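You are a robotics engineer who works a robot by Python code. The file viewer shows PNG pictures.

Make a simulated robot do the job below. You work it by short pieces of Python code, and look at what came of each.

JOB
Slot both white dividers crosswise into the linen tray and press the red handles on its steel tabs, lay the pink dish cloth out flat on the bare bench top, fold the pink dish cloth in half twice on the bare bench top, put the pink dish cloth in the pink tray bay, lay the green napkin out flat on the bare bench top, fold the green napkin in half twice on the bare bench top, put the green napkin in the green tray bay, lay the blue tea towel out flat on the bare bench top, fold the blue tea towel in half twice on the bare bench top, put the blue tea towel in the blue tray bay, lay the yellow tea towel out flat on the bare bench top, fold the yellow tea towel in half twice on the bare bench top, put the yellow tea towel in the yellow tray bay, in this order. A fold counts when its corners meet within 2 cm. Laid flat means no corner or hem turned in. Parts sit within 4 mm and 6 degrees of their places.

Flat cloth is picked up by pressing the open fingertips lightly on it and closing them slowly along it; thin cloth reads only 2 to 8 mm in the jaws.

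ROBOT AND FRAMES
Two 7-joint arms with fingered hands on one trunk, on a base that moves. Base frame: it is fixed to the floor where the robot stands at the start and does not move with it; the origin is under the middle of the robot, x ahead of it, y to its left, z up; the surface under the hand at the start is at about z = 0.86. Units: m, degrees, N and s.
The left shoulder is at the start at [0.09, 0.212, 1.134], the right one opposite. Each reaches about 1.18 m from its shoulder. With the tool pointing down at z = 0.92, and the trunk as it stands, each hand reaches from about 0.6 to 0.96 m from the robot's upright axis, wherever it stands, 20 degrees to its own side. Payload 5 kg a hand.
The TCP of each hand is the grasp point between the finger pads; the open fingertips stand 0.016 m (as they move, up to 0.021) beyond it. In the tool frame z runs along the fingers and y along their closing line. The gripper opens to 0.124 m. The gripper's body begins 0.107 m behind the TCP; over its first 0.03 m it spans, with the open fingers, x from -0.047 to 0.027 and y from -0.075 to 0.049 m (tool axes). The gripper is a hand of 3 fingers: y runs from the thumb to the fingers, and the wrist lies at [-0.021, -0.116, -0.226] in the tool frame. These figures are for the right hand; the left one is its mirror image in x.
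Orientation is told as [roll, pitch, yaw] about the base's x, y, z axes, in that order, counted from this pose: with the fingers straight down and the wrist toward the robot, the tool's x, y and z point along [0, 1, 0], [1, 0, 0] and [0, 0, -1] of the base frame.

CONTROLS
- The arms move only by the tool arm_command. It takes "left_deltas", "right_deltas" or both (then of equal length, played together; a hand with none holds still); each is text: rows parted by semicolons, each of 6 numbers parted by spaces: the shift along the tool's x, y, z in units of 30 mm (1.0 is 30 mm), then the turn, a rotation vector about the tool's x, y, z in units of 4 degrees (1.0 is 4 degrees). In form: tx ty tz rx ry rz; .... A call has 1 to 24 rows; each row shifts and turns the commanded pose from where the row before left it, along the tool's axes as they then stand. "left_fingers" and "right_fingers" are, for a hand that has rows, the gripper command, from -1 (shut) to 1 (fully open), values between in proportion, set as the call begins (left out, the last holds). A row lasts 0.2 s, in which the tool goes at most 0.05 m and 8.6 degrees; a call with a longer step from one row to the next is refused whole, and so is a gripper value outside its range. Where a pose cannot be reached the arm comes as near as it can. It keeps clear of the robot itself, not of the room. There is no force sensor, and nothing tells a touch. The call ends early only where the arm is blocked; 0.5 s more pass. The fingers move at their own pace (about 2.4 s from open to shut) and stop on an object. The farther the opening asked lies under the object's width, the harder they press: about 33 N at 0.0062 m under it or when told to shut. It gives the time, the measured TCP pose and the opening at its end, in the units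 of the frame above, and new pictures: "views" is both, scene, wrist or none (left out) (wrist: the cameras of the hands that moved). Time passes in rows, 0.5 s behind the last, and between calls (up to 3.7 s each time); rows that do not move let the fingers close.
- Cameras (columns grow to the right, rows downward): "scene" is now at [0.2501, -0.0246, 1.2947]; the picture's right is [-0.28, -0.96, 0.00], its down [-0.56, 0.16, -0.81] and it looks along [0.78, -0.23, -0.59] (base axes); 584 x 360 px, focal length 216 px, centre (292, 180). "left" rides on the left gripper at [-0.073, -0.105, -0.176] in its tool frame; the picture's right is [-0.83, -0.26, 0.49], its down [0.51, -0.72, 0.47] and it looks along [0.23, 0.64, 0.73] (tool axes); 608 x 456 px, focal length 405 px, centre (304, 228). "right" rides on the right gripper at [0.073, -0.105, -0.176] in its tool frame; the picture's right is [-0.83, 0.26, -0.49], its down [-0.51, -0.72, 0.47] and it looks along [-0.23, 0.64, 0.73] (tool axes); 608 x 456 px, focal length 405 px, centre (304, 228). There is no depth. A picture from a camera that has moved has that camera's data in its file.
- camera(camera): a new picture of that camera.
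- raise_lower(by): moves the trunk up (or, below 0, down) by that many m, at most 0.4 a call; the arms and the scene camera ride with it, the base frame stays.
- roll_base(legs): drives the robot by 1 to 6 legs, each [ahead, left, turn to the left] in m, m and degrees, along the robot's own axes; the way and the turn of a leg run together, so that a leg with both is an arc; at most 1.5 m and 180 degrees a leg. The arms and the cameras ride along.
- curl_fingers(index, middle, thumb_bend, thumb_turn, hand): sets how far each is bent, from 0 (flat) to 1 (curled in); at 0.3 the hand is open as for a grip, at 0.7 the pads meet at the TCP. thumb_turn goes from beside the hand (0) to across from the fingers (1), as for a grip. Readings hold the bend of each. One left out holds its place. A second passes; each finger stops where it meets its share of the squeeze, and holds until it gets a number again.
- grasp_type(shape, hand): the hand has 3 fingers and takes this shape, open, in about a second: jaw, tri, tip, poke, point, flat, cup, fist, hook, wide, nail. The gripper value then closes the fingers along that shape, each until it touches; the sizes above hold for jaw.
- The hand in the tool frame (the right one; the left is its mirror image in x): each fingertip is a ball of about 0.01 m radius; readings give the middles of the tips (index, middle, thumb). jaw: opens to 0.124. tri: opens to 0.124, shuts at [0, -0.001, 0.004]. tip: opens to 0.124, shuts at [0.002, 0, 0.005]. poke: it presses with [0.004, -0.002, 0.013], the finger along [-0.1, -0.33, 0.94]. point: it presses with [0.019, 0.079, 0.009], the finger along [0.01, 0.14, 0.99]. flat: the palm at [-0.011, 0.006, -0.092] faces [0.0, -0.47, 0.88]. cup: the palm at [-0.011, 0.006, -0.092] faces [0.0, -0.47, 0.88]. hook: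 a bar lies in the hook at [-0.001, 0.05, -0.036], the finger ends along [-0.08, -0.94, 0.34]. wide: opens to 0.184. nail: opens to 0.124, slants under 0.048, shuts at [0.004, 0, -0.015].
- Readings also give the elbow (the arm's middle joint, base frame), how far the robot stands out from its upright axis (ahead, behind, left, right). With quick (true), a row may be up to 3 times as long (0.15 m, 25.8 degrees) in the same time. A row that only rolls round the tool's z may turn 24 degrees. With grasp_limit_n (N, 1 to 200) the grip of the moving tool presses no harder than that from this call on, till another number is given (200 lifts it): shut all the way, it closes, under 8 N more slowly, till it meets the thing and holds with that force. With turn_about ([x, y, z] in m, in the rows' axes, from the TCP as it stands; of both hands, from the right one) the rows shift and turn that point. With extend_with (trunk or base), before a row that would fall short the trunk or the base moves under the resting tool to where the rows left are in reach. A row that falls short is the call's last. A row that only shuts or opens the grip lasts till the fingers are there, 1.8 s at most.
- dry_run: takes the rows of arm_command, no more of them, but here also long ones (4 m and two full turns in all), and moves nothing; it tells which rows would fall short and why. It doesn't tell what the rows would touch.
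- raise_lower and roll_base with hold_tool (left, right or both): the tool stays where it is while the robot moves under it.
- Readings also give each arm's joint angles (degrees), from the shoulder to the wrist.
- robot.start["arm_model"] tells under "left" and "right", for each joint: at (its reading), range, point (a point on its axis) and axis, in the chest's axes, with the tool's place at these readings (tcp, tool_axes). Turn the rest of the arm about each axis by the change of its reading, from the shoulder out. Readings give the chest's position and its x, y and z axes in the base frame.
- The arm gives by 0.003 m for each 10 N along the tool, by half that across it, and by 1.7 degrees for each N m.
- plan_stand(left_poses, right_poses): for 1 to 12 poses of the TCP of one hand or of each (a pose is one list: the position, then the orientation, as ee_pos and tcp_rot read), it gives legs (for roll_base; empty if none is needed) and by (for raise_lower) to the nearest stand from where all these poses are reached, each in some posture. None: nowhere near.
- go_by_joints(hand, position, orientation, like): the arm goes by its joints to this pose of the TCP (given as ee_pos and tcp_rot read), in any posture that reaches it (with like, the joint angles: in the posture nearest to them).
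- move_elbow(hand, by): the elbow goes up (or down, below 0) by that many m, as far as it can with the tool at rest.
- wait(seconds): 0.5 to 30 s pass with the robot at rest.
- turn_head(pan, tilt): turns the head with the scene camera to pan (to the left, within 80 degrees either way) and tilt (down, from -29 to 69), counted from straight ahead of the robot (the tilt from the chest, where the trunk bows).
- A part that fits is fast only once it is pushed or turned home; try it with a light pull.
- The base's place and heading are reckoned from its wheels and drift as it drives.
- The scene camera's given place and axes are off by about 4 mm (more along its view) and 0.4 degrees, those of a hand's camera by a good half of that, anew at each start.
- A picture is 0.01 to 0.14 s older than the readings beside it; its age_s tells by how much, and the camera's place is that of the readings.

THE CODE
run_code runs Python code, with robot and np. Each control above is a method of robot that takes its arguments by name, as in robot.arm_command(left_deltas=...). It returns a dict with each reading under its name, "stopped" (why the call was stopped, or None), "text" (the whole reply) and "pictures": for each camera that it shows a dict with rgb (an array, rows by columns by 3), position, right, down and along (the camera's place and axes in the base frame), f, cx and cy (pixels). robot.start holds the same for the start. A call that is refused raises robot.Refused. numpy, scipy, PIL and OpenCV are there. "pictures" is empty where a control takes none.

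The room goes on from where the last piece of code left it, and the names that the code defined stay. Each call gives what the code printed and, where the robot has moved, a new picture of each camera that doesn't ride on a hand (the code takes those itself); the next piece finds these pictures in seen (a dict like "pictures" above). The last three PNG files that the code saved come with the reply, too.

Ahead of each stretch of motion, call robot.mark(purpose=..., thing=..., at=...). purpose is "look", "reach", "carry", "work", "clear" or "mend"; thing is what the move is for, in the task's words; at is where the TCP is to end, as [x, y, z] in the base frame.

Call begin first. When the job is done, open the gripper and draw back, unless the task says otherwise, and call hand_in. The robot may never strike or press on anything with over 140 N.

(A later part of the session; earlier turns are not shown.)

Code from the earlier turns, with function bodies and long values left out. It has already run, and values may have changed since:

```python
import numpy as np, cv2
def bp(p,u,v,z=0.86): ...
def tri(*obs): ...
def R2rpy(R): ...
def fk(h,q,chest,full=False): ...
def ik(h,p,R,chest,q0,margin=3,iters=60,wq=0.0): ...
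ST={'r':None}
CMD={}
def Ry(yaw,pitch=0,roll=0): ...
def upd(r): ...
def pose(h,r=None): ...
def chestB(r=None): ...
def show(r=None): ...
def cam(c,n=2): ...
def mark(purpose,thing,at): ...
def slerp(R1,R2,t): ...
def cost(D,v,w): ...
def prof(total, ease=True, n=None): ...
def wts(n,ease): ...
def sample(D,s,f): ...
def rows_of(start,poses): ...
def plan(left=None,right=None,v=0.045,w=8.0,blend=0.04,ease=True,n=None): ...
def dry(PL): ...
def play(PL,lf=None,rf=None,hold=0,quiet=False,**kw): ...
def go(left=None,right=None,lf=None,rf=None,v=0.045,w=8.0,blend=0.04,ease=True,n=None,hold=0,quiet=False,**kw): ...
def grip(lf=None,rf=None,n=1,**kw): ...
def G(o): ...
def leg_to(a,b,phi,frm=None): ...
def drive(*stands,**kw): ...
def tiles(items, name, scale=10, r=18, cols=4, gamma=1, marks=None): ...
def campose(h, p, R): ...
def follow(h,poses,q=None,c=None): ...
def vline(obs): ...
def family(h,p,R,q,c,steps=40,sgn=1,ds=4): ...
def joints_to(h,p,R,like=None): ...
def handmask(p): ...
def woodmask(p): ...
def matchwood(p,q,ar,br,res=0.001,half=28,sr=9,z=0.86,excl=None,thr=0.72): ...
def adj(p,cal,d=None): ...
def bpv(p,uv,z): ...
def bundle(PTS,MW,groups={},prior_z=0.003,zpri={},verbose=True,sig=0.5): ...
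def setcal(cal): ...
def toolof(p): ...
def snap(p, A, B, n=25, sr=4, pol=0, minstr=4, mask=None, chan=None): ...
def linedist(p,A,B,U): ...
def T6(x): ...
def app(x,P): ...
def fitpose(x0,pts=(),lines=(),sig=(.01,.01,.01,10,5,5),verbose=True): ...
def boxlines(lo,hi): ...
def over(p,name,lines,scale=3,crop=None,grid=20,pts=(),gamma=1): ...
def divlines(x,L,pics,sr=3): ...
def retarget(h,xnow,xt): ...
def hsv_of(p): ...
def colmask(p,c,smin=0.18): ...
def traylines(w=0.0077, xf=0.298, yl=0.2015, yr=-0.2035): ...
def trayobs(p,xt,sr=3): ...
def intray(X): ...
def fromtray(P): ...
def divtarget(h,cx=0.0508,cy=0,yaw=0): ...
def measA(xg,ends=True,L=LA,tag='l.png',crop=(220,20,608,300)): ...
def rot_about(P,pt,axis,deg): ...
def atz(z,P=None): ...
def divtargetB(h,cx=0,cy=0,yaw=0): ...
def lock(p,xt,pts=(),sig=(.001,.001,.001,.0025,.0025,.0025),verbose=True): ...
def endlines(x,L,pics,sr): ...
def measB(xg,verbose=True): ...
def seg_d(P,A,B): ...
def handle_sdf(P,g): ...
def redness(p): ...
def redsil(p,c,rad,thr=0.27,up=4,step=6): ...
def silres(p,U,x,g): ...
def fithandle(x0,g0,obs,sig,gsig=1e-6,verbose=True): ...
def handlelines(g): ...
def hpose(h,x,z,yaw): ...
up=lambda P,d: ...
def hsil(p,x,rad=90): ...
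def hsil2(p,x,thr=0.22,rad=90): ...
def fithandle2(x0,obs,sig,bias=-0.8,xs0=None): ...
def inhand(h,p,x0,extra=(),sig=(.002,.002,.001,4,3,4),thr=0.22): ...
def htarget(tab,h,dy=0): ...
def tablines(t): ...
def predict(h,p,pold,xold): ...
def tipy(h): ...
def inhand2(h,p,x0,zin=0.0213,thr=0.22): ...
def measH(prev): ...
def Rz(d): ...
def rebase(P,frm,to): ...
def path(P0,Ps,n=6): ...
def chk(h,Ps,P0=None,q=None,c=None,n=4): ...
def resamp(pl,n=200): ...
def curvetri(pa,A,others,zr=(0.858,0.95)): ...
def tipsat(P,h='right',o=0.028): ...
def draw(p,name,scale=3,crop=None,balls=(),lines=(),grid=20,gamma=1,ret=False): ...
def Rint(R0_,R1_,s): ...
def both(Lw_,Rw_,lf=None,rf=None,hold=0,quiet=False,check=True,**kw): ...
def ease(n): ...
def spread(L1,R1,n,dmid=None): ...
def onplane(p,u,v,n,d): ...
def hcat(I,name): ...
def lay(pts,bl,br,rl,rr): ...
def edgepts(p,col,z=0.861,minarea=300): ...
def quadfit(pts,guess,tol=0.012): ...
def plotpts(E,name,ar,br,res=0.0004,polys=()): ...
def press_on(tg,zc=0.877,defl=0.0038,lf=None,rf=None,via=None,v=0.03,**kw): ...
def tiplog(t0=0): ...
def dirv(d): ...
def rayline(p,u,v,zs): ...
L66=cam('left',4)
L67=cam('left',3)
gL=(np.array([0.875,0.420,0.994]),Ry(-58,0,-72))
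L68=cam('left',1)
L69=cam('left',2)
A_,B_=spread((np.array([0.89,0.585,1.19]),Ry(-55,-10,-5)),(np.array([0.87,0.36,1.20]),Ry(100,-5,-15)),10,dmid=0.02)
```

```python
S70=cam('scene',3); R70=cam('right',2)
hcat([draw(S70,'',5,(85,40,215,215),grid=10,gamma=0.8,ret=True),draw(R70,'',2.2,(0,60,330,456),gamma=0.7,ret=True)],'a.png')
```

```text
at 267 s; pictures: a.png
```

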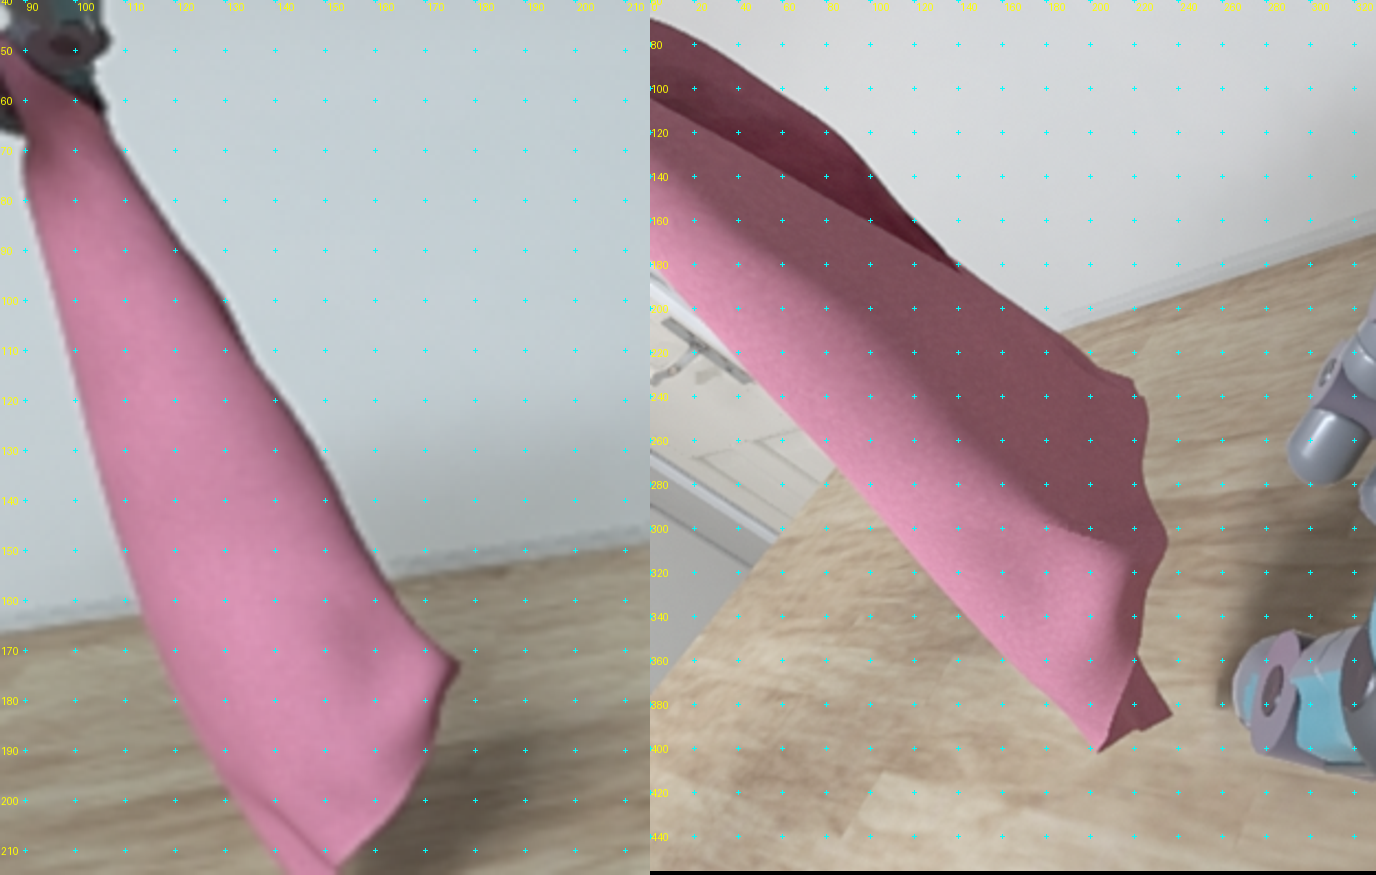

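```python
S70=cam('scene',3); R70=cam('right',2)
pin=pose('left')[0]+0.005*pose('left')[1][:,2]
print(tri((R70,235,307),(S70,177,173)),tri((R70,203,402),(S70,152,213)),sep='\n')
for uv in [(222,236),(140,183)]:
    print(uv,[(round(z,2),np.round(bp(R70,*uv,z),3).tolist(),round(float(np.linalg.norm(bp(R70,*uv,z)-pin)),3)) for z in (0.96,0.98,1.0,1.02,1.05,1.08)])
for yl,rr in [(-130,35),(-110,40)]:
    chk('left',[(np.array([0.88,0.58,1.25]),Ry(yl,-5,rr))],n=2)
```

```text
(array([0.8603, 0.5256, 0.998 ]), [array([-0.2, -0.2]), array([0.1, 0.1])])
(array([0.8011, 0.5927, 0.9348]), [array([-0.2, -0.3]), array([0.1, 0.1])])
(222, 236) [(0.96, [1.001, 0.679, 0.96], 0.317), (0.98, [0.977, 0.642, 0.98], 0.283), (1.0, [0.952, 0.604, 1.0], 0.254), (1.02, [0.928, 0.567, 1.02], 0.232), (1.05, [0.891, 0.511, 1.05], 0.216), (1.08, [0.854, 0.455, 1.08], 0.224)]
(140, 183) [(0.96, [1.277, 1.192, 0.96], 0.762), (0.98, [1.227, 1.108, 0.98], 0.665), (1.0, [1.178, 1.025, 1.0], 0.569), (1.02, [1.129, 0.941, 1.02], 0.474), (1.05, [1.055, 0.816, 1.05], 0.335), (1.08, [0.981, 0.691, 1.08], 0.21)]
left [0.885 0.59  1.25 ] [ 43.  -8. -99.] q [128.  56. -61.  98. 112. -63. -65.] e 0.0 elb [0.48 0.99 1.17]
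left [0.88 0.58 1.25] [  35.   -5. -130.] q [129.  44. -59.  77. 131. -92. -92.] e 0.0 elb [0.55 0.92 1.19]
left [0.885 0.59  1.25 ] [ 45.  -9. -89.] q [129.  58. -62. 104. 101. -57. -51.] e 0.0 elb [0.47 1.   1.18]
left [0.88 0.58 1.25] [  40.   -5. -110.] q [128.  52. -60.  92. 120. -73. -76.] e 0.0 elb [0.51 0.97 1.18]
at 267 s; pictures: none, as the robot has not moved
```

```python
mark('reach','pink dish cloth',[0.88,0.41,1.02])
r=upd(robot.move_elbow(hand='right',by=-0.26)); show(); print(r['text'][:200])
HL=(np.array([0.86,0.48,1.26]),Ry(-150,0,40)); preR=(np.array([0.915,0.30,1.045]),Ry(42,0,70))
chk('left',[HL],n=2); chk('right',[preR],n=2)
```

```text
t 268.7 stopped: None base [ 0.0995  0.4009 -0.2   ] chest z 1.1473
  left [0.8895 0.5978 1.2497] [ 48.  -14.5 -67.8] open 0.0001 elb [0.46 1.   1.18] q [129  59 -65 114  71 -56 -16] err [-0.5 -2.2 -0.3]
  right [0.8211 0.4006 1.0444] [65.2 -0.   5.1] open 0.0404 elb [ 0.49 -0.16  1.28] q [ 153   50 -129  118  157    5   19] err [ 1.1  0.6 -0.6]
clock: 268.7
left_ee_pos: [1.0139, 0.3472, 1.2497]
left_tcp_rot: [48.0, -14.5, -82.8]
left_opening: 0.0001
left_shape: jaw
left_bend: [0.69, 0.71, 0.7, 1.0]
left_fingertips: [[-0.0097, 0.0043, 0.0048]
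left [0.875 0.54  1.255] [  47.   -6. -109.] q [127.  52. -60.  98. 116. -64. -73.] e 0.0 elb [0.51 0.97 1.17]
left [0.86 0.48 1.26] [  40.    0. -150.] q [ 129.   35.  -58.   75.  133.  -97. -105.] e 0.0 elb [0.6  0.86 1.2 ]
right [0.867 0.35  1.045] [68.  0. 23.] q [128.  53. -98.  97. 156. -33.   5.] e 0.0 elb [ 0.51 -0.17  1.15]
right [0.915 0.3   1.045] [70.  0. 42.] q [122.  42. -91.  69. 163. -67.  -8.] e 0.0 elb [ 0.57 -0.11  1.12]
at 269 s; pictures: scene
```

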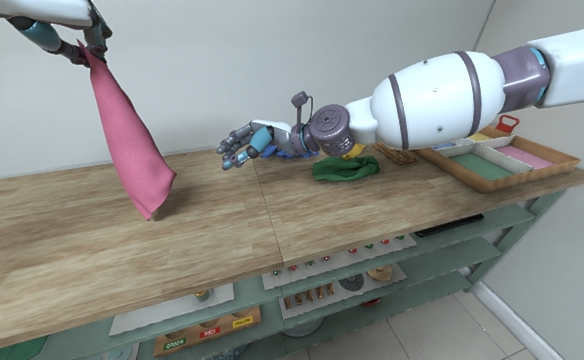

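```python
q0=np.array(ST['r']['right_joint angles']); c_=chestB()
q1,e=ik('right',*preR,c_,np.array([108,44,-65,72,144,-70,2.]),margin=0.5); print(np.round(q1),e)
for s in np.linspace(0,1,6):
    o=fk('right',q0*(1-s)+q1*s,c_,True); print(np.round(o[0],3),np.round(R2rpy(o[1])),np.round(o[2][3],2))
```

```text
[108.  40. -66.  69. 144. -72.   2.] 6.302583163202676e-06
[0.82  0.399 1.043] [65. -0.  5.] [ 0.49 -0.16  1.28]
[0.844 0.423 1.058] [64. -1. 15.] [ 0.52 -0.15  1.24]
[0.866 0.426 1.071] [63. -1. 24.] [ 0.54 -0.13  1.2 ]
[0.887 0.406 1.077] [64. -1. 31.] [ 0.56 -0.12  1.15]
[0.905 0.363 1.071] [66. -0. 37.] [ 0.56 -0.11  1.1 ]
[0.915 0.3   1.045] [70. -0. 42.] [ 0.56 -0.1   1.05]
at 269 s; pictures: none, as the robot has not moved
```

```python
joints_to('right',*preR,like=q1)
PL=plan(left=[HL],v=0.03,w=6.5)
t_=dry(PL)['text']; print(t_[:200])
if t_.startswith('every'): play(PL,hold=2)
```

```text
t 271.9 stopped: None base [ 0.0995  0.4009 -0.2   ] chest z 1.1429
  left [0.8895 0.598  1.2499] [ 48.  -14.6 -67.8] open 0.0001 elb [0.46 1.01 1.18] q [130  59 -65 114  71 -56 -16] err [-0.5 -2.  -0.1]
  right [0.914  0.3002 1.0456] [70.   0.  41.8] open 0.0404 elb [ 0.56 -0.1   1.06] q [112  41 -72  70 149 -70   0] err [-1.   0.2  0.6]
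every row is in reach
left fingertips at the last pose, as now bent (base frame): [[0.949, 0.243, 1.249], [0.953, 0.225, 1.265], [0.964, 0.238, 1.257]]
t 275.3 stopped: None base [ 0.0995  0.4009 -0.2   ] chest z 1.145
  left [0.8589 0.4791 1.2592] [  39.8   -0.1 -150. ] open 0.0001 elb [0.6  0.85 1.19] q [ 128   34  -56   76  132  -98 -103] err [-1.1 -0.9 -0.8]
  right [0.9149 0.2997 1.0451] [70.   0.  41.8] open 0.0404 elb [ 0.57 -0.1   1.06] q [112  41 -72  70 149 -70   0] err [-0.1 -0.3  0.1]
at 276 s; pictures: scene
```

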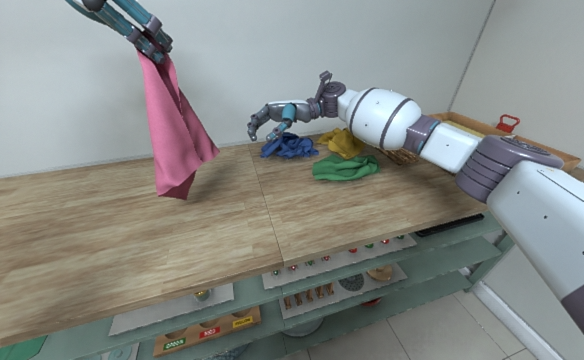

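```python
S71=cam('scene',3); R71=cam('right',2)
hcat([draw(S71,'',5,(135,30,280,205),grid=10,gamma=0.8,ret=True),draw(R71,'',2.2,(0,60,330,456),gamma=0.7,ret=True)],'a.png')
```

```text
at 277 s; pictures: a.png
```

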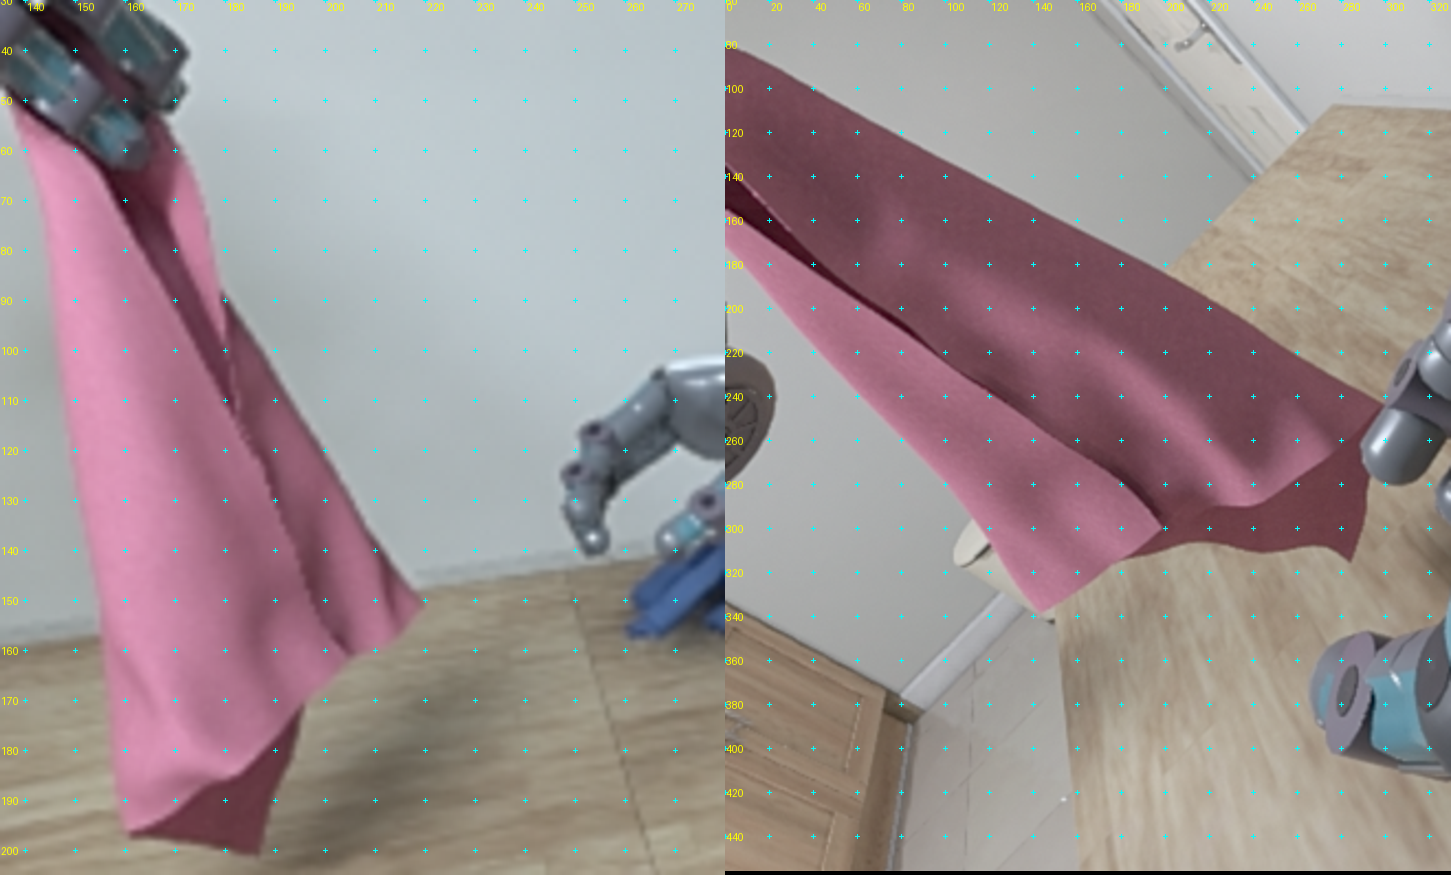

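```python
S71=cam('scene',5); R71=cam('right',3)
pin=pose('left')[0]+0.005*pose('left')[1][:,2]
for a_,b_ in [((197,298),(205,161)),((143,338),(161,197)),((300,243),(219,151)),((285,315),(187,201)),((240,289),(213,158))]:
    t_=tri((R71,*a_),(S71,*b_)); print(a_,t_,round(np.linalg.norm(t_[0]-pin),3))
hcat([draw(S71,'',8,(150,110,230,205),grid=10,gamma=0.8,ret=True),draw(R71,'',4,(110,180,310,350),gamma=0.6,ret=True)],'a.png')
```

```text
(197, 298) (array([0.8469, 0.4523, 1.0274]), [array([0.3, 0.7]), array([-0.2, -0.2])]) 0.23
(143, 338) (array([0.7579, 0.5408, 1.004 ]), [array([-1. , -2.5]), array([1., 1.])]) 0.279
(300, 243) (array([0.9416, 0.4236, 1.0043]), [array([1.8, 4.2]), array([-0.8, -1.1])]) 0.269
(285, 315) (array([0.8741, 0.5319, 0.8946]), [array([-0., -0.]), array([0., 0.])]) 0.365
(240, 289) (array([0.8797, 0.4356, 1.0134]), [array([-0.3, -0.7]), array([0.2, 0.2])]) 0.246
at 277 s; pictures: a.png
```

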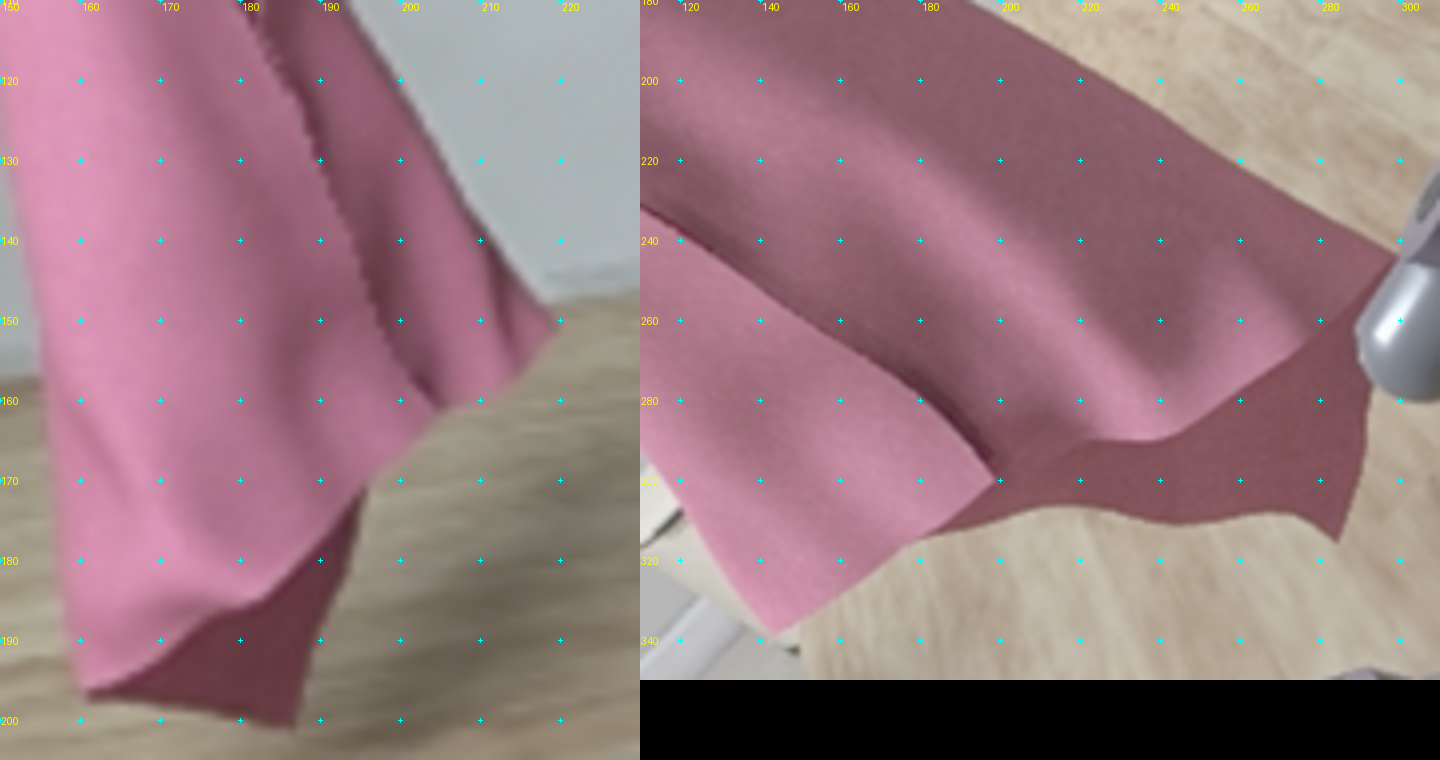

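```python
gR=(np.array([0.828,0.461,1.045]),Ry(42,0,72))
pre=(gR[0]-0.055*gR[1][:,2],gR[1])
mark('reach','pink dish cloth',gR[0])
go(right=[pre],v=0.02,quiet=True)
R72=cam('right',1); S72=cam('scene',1)
hcat([draw(S72,'',8,(150,110,240,205),grid=10,gamma=0.8,ret=True),draw(R72,'',3.3,(150,190,380,420),gamma=0.6,balls=tipsat(gR,'right',0.04),ret=True)],'a.png')
```

```text
at 281 s; pictures: scene, a.png
```

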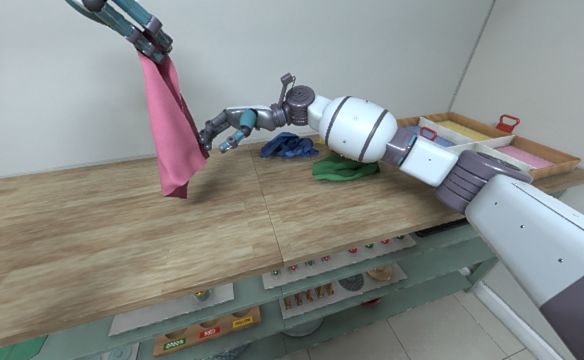

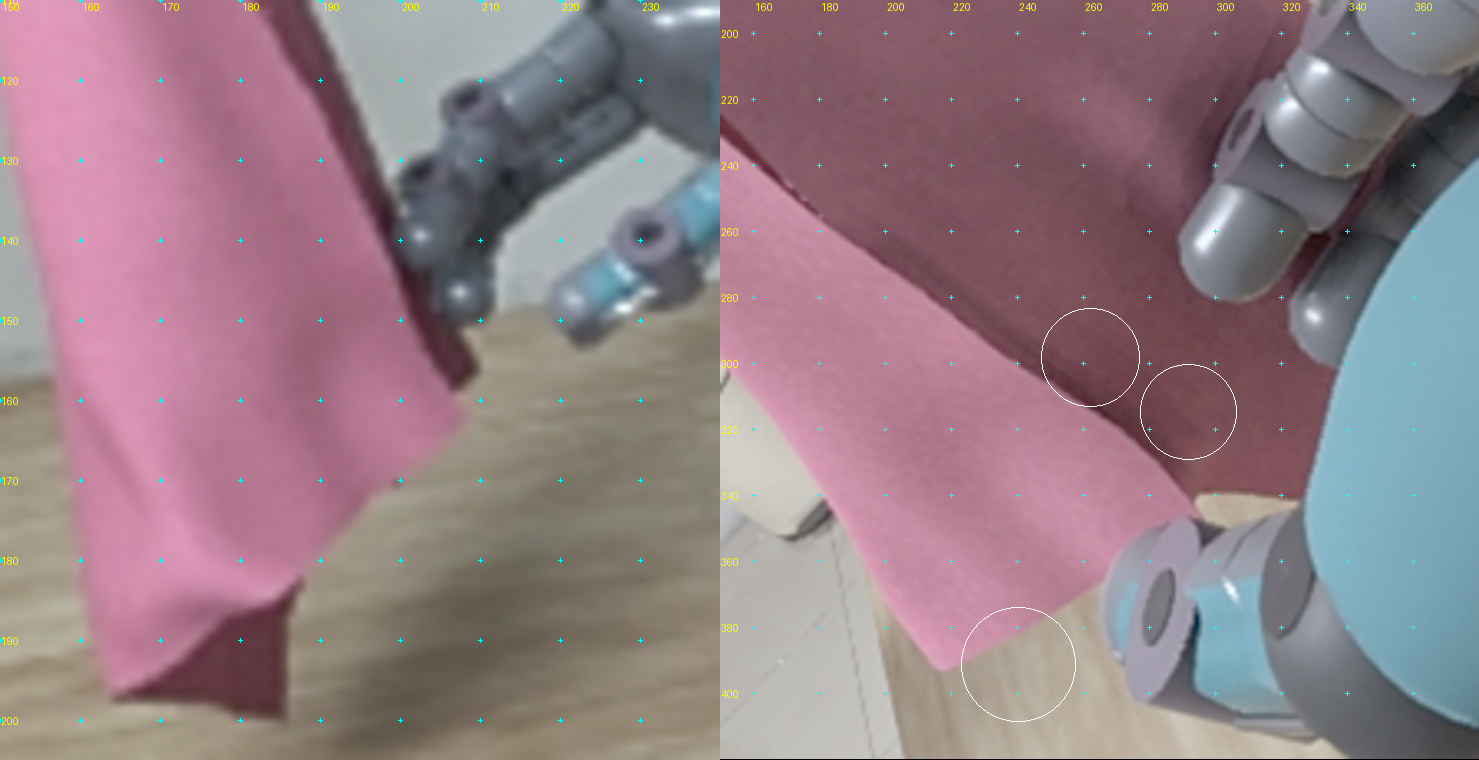

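```python
t_=tri((R72,297,349),(S72,208.5,162)); print(t_)
c_=t_[0]
gR=(c_+np.array([-0.013,0.013,0.018])-0.003*np.array([0.74,0.67,0]),Ry(42,0,72)); print(gR[0])
go(right=[gR],v=0.016,quiet=True)
R73=cam('right',1)
grip(rf=-1,n=5,grasp_limit_n=12)
R74=cam('right',1); S74=cam('scene',2); print(ST['r']['right_fingertips'])
hcat([draw(R73,'',3,(180,210,390,420),gamma=0.6,ret=True),draw(R74,'',3,(180,210,390,420),gamma=0.6,ret=True)],'a.png')
```

```text
(array([0.8402, 0.4455, 1.0292]), [array([2. , 4.1]), array([-0.9, -0.8])])
[0.825  0.4564 1.0472]
t 285.9 stopped: None base [ 0.0995  0.4009 -0.2   ] chest z 1.1465
  left [0.859  0.4791 1.259 ] [  39.7   -0.1 -149.9] open 0.0001 elb [0.6  0.86 1.19] q [ 129   34  -56   76  132  -97 -104] err [-1.  -0.9 -1. ]
  right [0.8266 0.4551 1.0473] [71.9 -0.3 42.1] open 0.0 elb [ 0.57 -0.08  1.02] q [105  38 -67  90 137 -52  15] err [ 1.5 -1.3  0.1]
[[0.0093, 0.0078, 0.006], [-0.0165, 0.005, 0.0061], [0.0, -0.0125, 0.0049]]
at 287 s; pictures: scene, a.png
```

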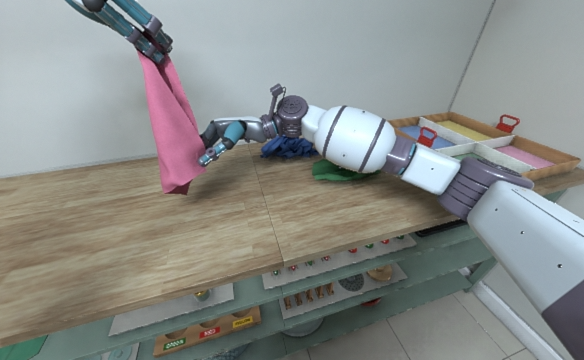

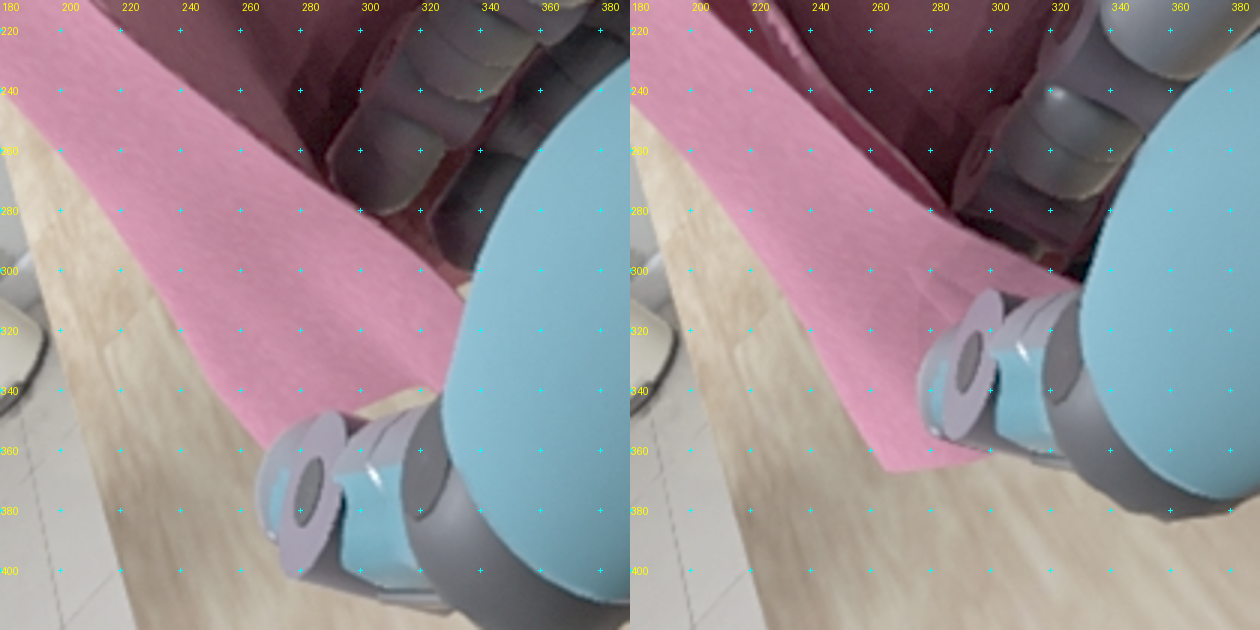

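```python
mark('work','pink dish cloth',[0.93,0.36,1.17])
A_,B_=spread((np.array([0.93,0.59,1.18]),Ry(-60,-15,15)),(np.array([0.93,0.375,1.17]),Ry(25,-18,10)),15,dmid=0.01)
if both(A_,B_,hold=1):
    S75=cam('scene',2); R75=cam('right',1); L75=cam('left',1)
    draw(S75,'c.png',5,(80,30,300,230),grid=10,gamma=0.8); hcat([draw(R75,'',1.2,ret=True),draw(L75,'',1.2,ret=True)],'a.png')
```

```text
t 291.6 stopped: None base [ 0.0995  0.4009 -0.2   ] chest z 1.1463
  left [0.9301 0.5871 1.1793] [ 15.1 -14.9 -60.3] open 0.0001 elb [0.5  0.97 1.19] q [132  53 -73  95  98 -59 -19] err [ 0.1 -2.9 -0.7]
  right [0.928  0.3766 1.17  ] [ 10.1 -17.8  24.9] open 0.0 elb [ 0.55 -0.11  1.24] q [140  42 -86 101  78 -52  44] err [-2.   1.6  0. ]
at 294 s; pictures: scene, c.png, a.png
```

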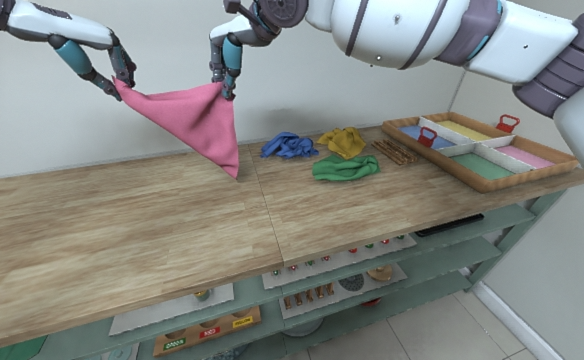

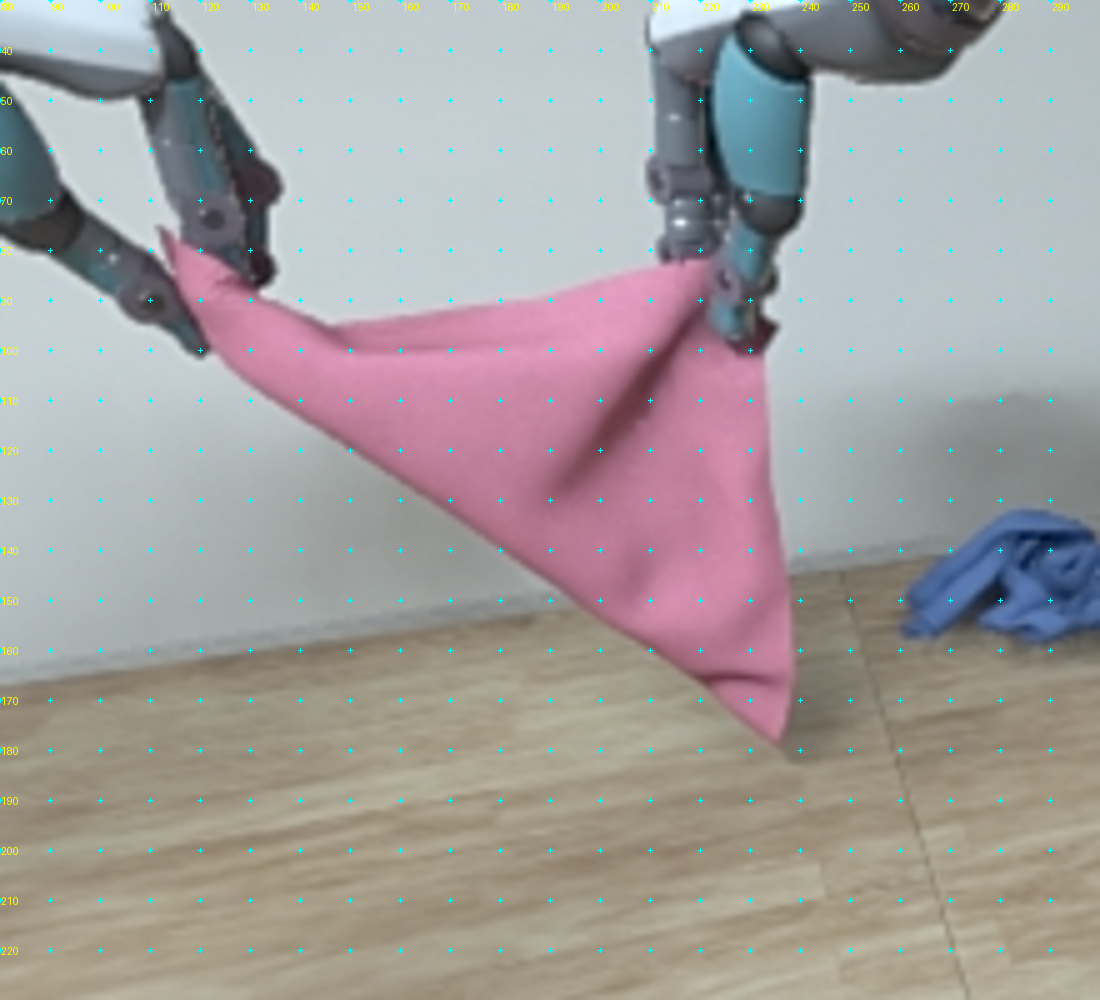

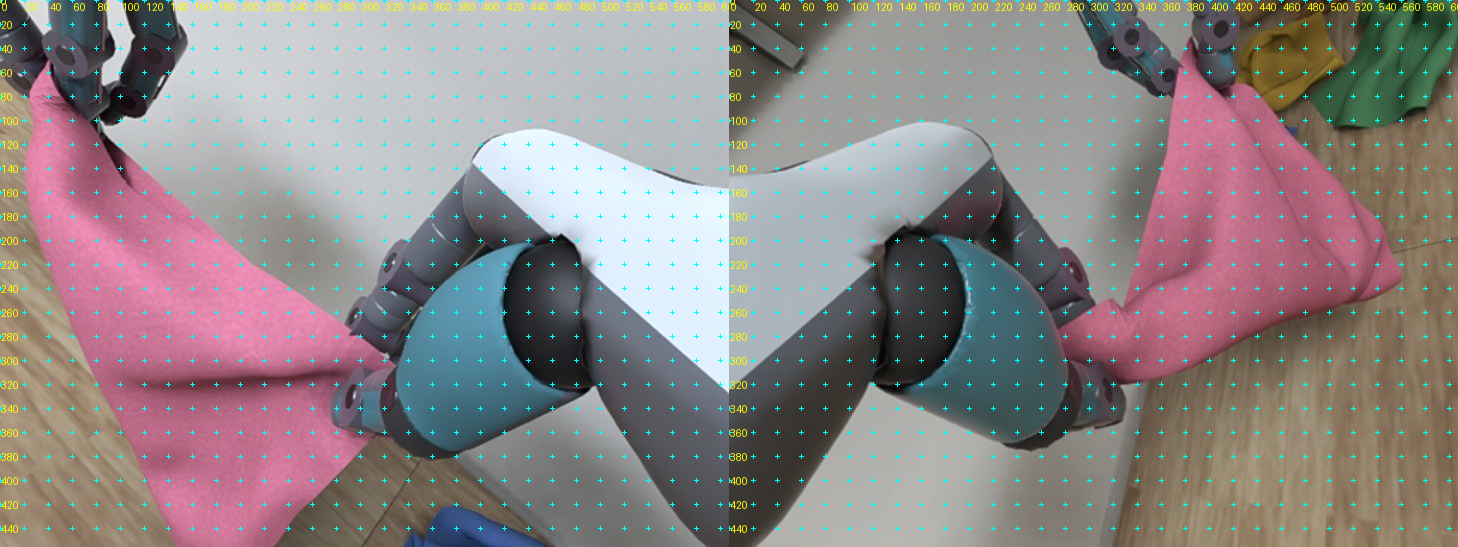

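```python
S75=cam('scene',8); R75=cam('right',4); L75=cam('left',4)
hcat([draw(L75,'',7,(280,10,380,120),gamma=0.6,grid=10,ret=True),draw(S75,'',14,(205,65,250,115),gamma=0.6,grid=10,ret=True)],'a.png')
hcat([draw(R75,'',5,(0,10,150,170),gamma=0.6,grid=10,ret=True),draw(L75,'',5,(250,220,400,380),gamma=0.6,grid=10,ret=True)],'b.png')
draw(R75,'c.png',6,(230,240,380,400),gamma=0.6,grid=10)
```

```text
at 296 s; pictures: a.png, b.png, c.png
```

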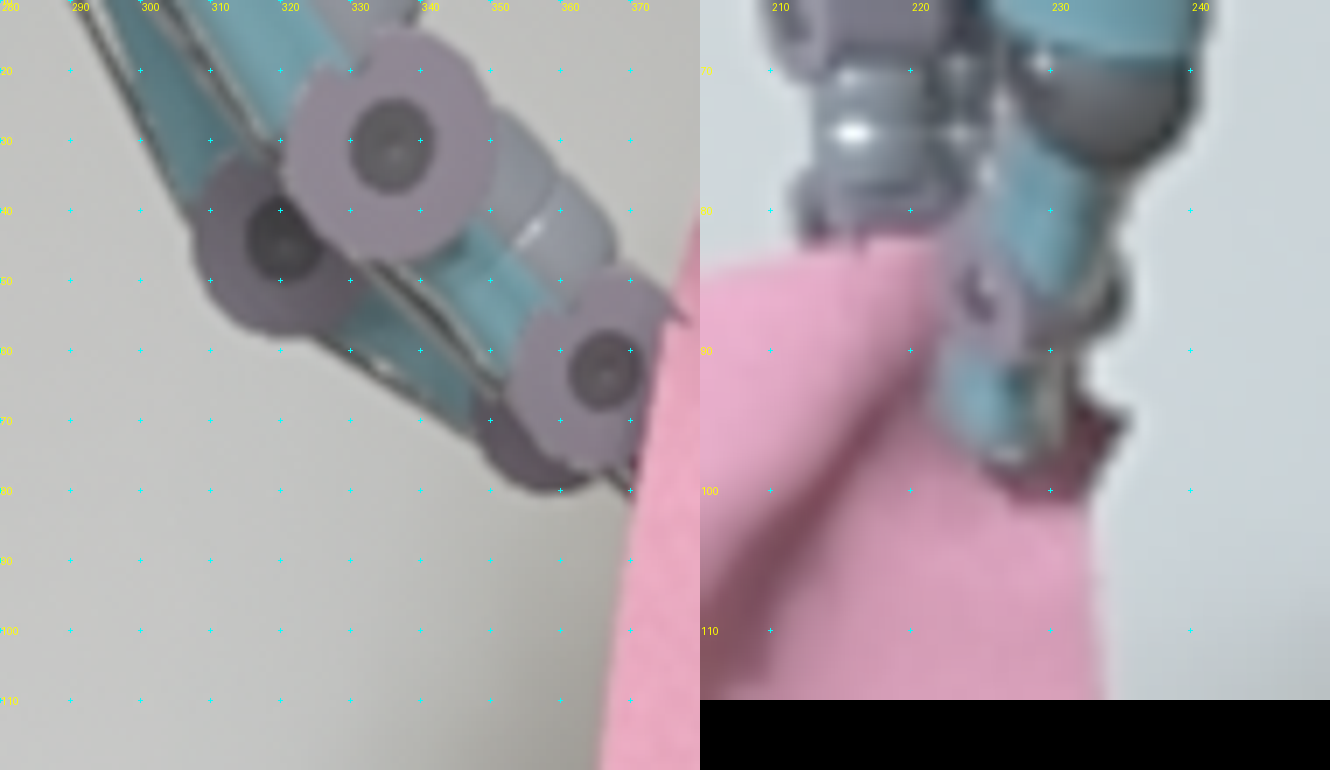

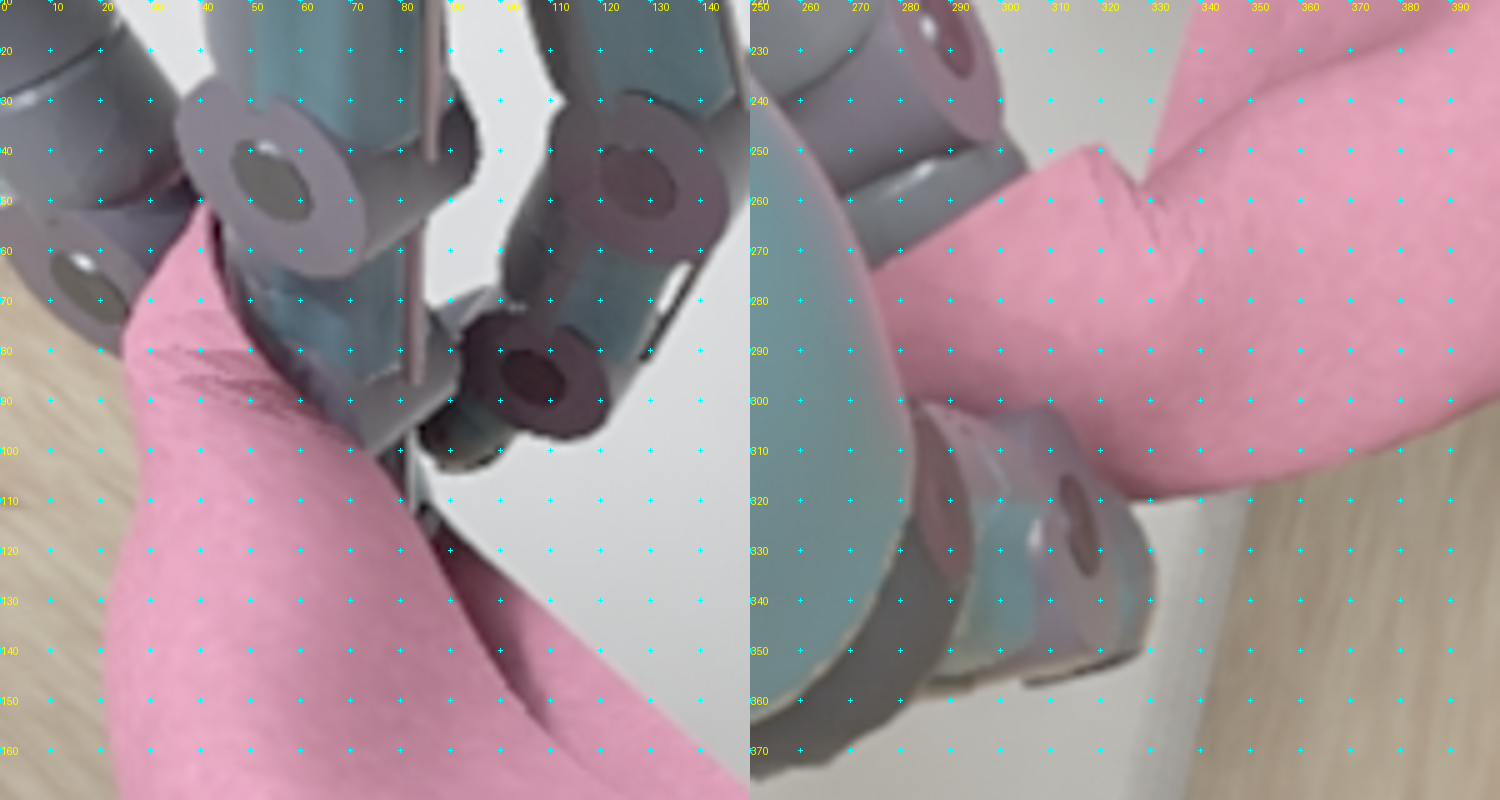

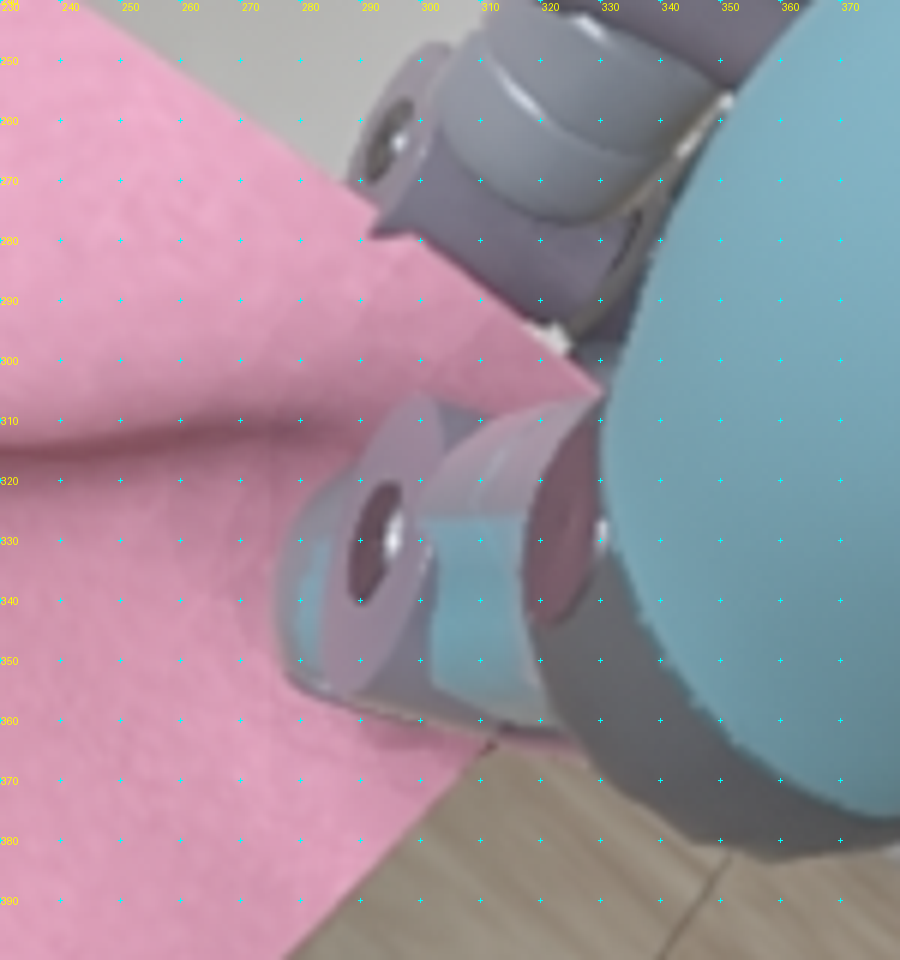

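```python
mark('mend','pink dish cloth',[0.93,0.335,1.17])
both([CMD['left']],None,lf=-1,check=False,quiet=True,grasp_limit_n=20)
P0_=CMD['right']
both(None,[(P0_[0]+np.array([0,-0.040,0])*s,P0_[1]) for s in ease(7)],rf=-1,check=False,grasp_limit_n=6)
S76=cam('scene',2); R76=cam('right',1); L76=cam('left',1)
print(ST['r']['left_fingertips'],ST['r']['right_fingertips'])
draw(S76,'c.png',5,(80,30,300,230),grid=10,gamma=0.8); hcat([draw(R76,'',1.2,ret=True),draw(L76,'',1.2,ret=True)],'a.png')
```

```text
t 298.9 stopped: None base [ 0.0996  0.4009 -0.2   ] chest z 1.1473
  left [0.9313 0.5867 1.1782] [ 15.  -15.1 -60.5] open 0.0001 elb [0.5  0.97 1.19] q [131  53 -73  96  98 -59 -19] err [ 1.3 -3.3 -1.8]
  right [0.9295 0.3356 1.1686] [ 10.3 -17.9  24.9] open 0.0 elb [ 0.53 -0.13  1.23] q [139  46 -86 101  81 -52  40] err [-0.5  0.6 -1.4]
[[-0.0056, 0.0014, 0.0045], [0.0161, 0.0078, 0.0062], [0.0061, -0.0074, 0.0031]] [[0.0088, 0.0117, 0.0074], [-0.0159, 0.0013, 0.0037], [0.0041, -0.0077, 0.0039]]
at 300 s; pictures: scene, c.png, a.png
```

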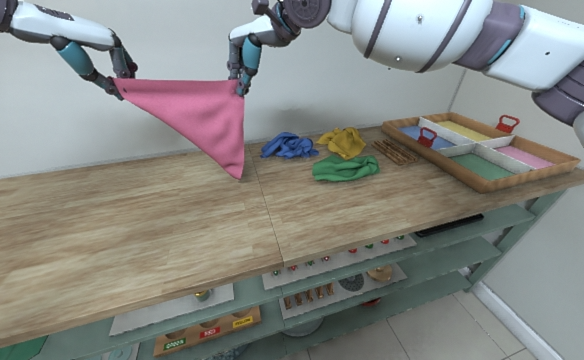

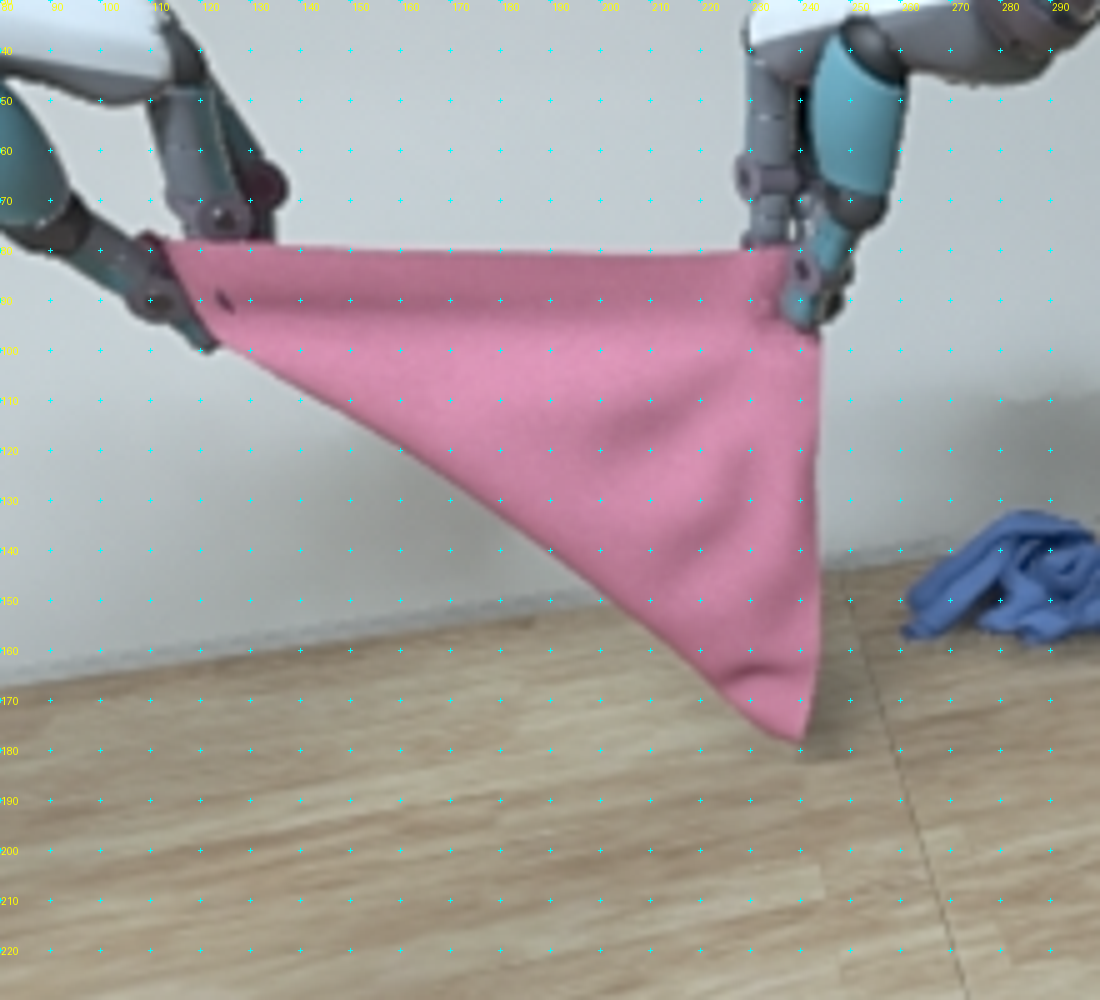

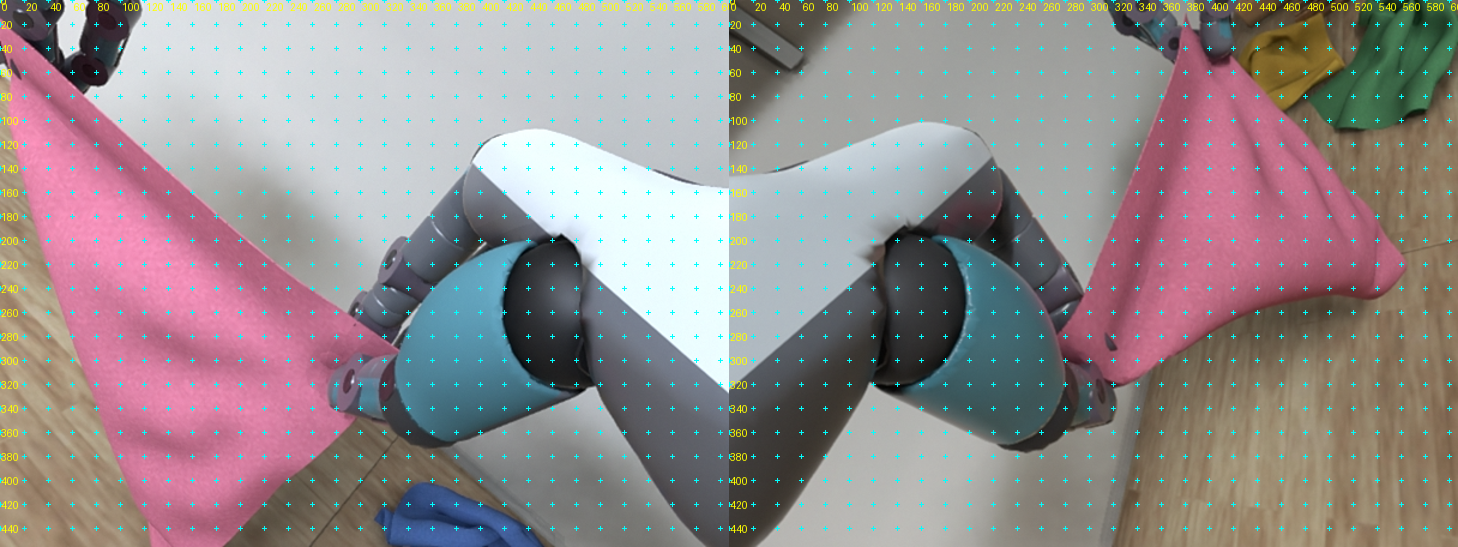

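```python
both(None,[CMD['right']],rf=-1,check=False,quiet=True,grasp_limit_n=4)
P0_=CMD['left']; P1_=(np.array([0.93,0.594,1.18]),Ry(-3,-20,5))
both([(P0_[0]*(1-s)+P1_[0]*s,Rint(P0_[1],P1_[1],s)) for s in ease(10)],None)
S77=cam('scene',2); R77=cam('right',1); L77=cam('left',1)
print(ST['r']['left_fingertips'],ST['r']['right_fingertips'])
draw(S77,'c.png',5,(80,30,300,230),grid=10,gamma=0.8); hcat([draw(R77,'',1.2,ret=True),draw(L77,'',1.2,ret=True)],'a.png')
```

```text
t 303.4 stopped: None base [ 0.0996  0.4008 -0.2   ] chest z 1.1454
  left [0.9302 0.5919 1.1796] [  5.4 -20.   -3. ] open 0.0001 elb [0.52 0.96 1.22] q [138  50 -80 109  55 -78  56] err [ 0.2 -2.1 -0.4]
  right [0.9302 0.3332 1.1683] [ 10.1 -17.8  24.9] open 0.0 elb [ 0.53 -0.13  1.23] q [139  46 -86 101  81 -52  39] err [ 0.2 -1.8 -1.7]
[[-0.0051, 0.0031, 0.0051], [0.016, 0.0068, 0.0058], [0.0061, -0.0089, 0.0038]] [[0.0103, 0.0104, 0.0071], [-0.0154, 0.0006, 0.0047], [0.0034, -0.008, 0.0039]]
at 305 s; pictures: scene, c.png, a.png
```

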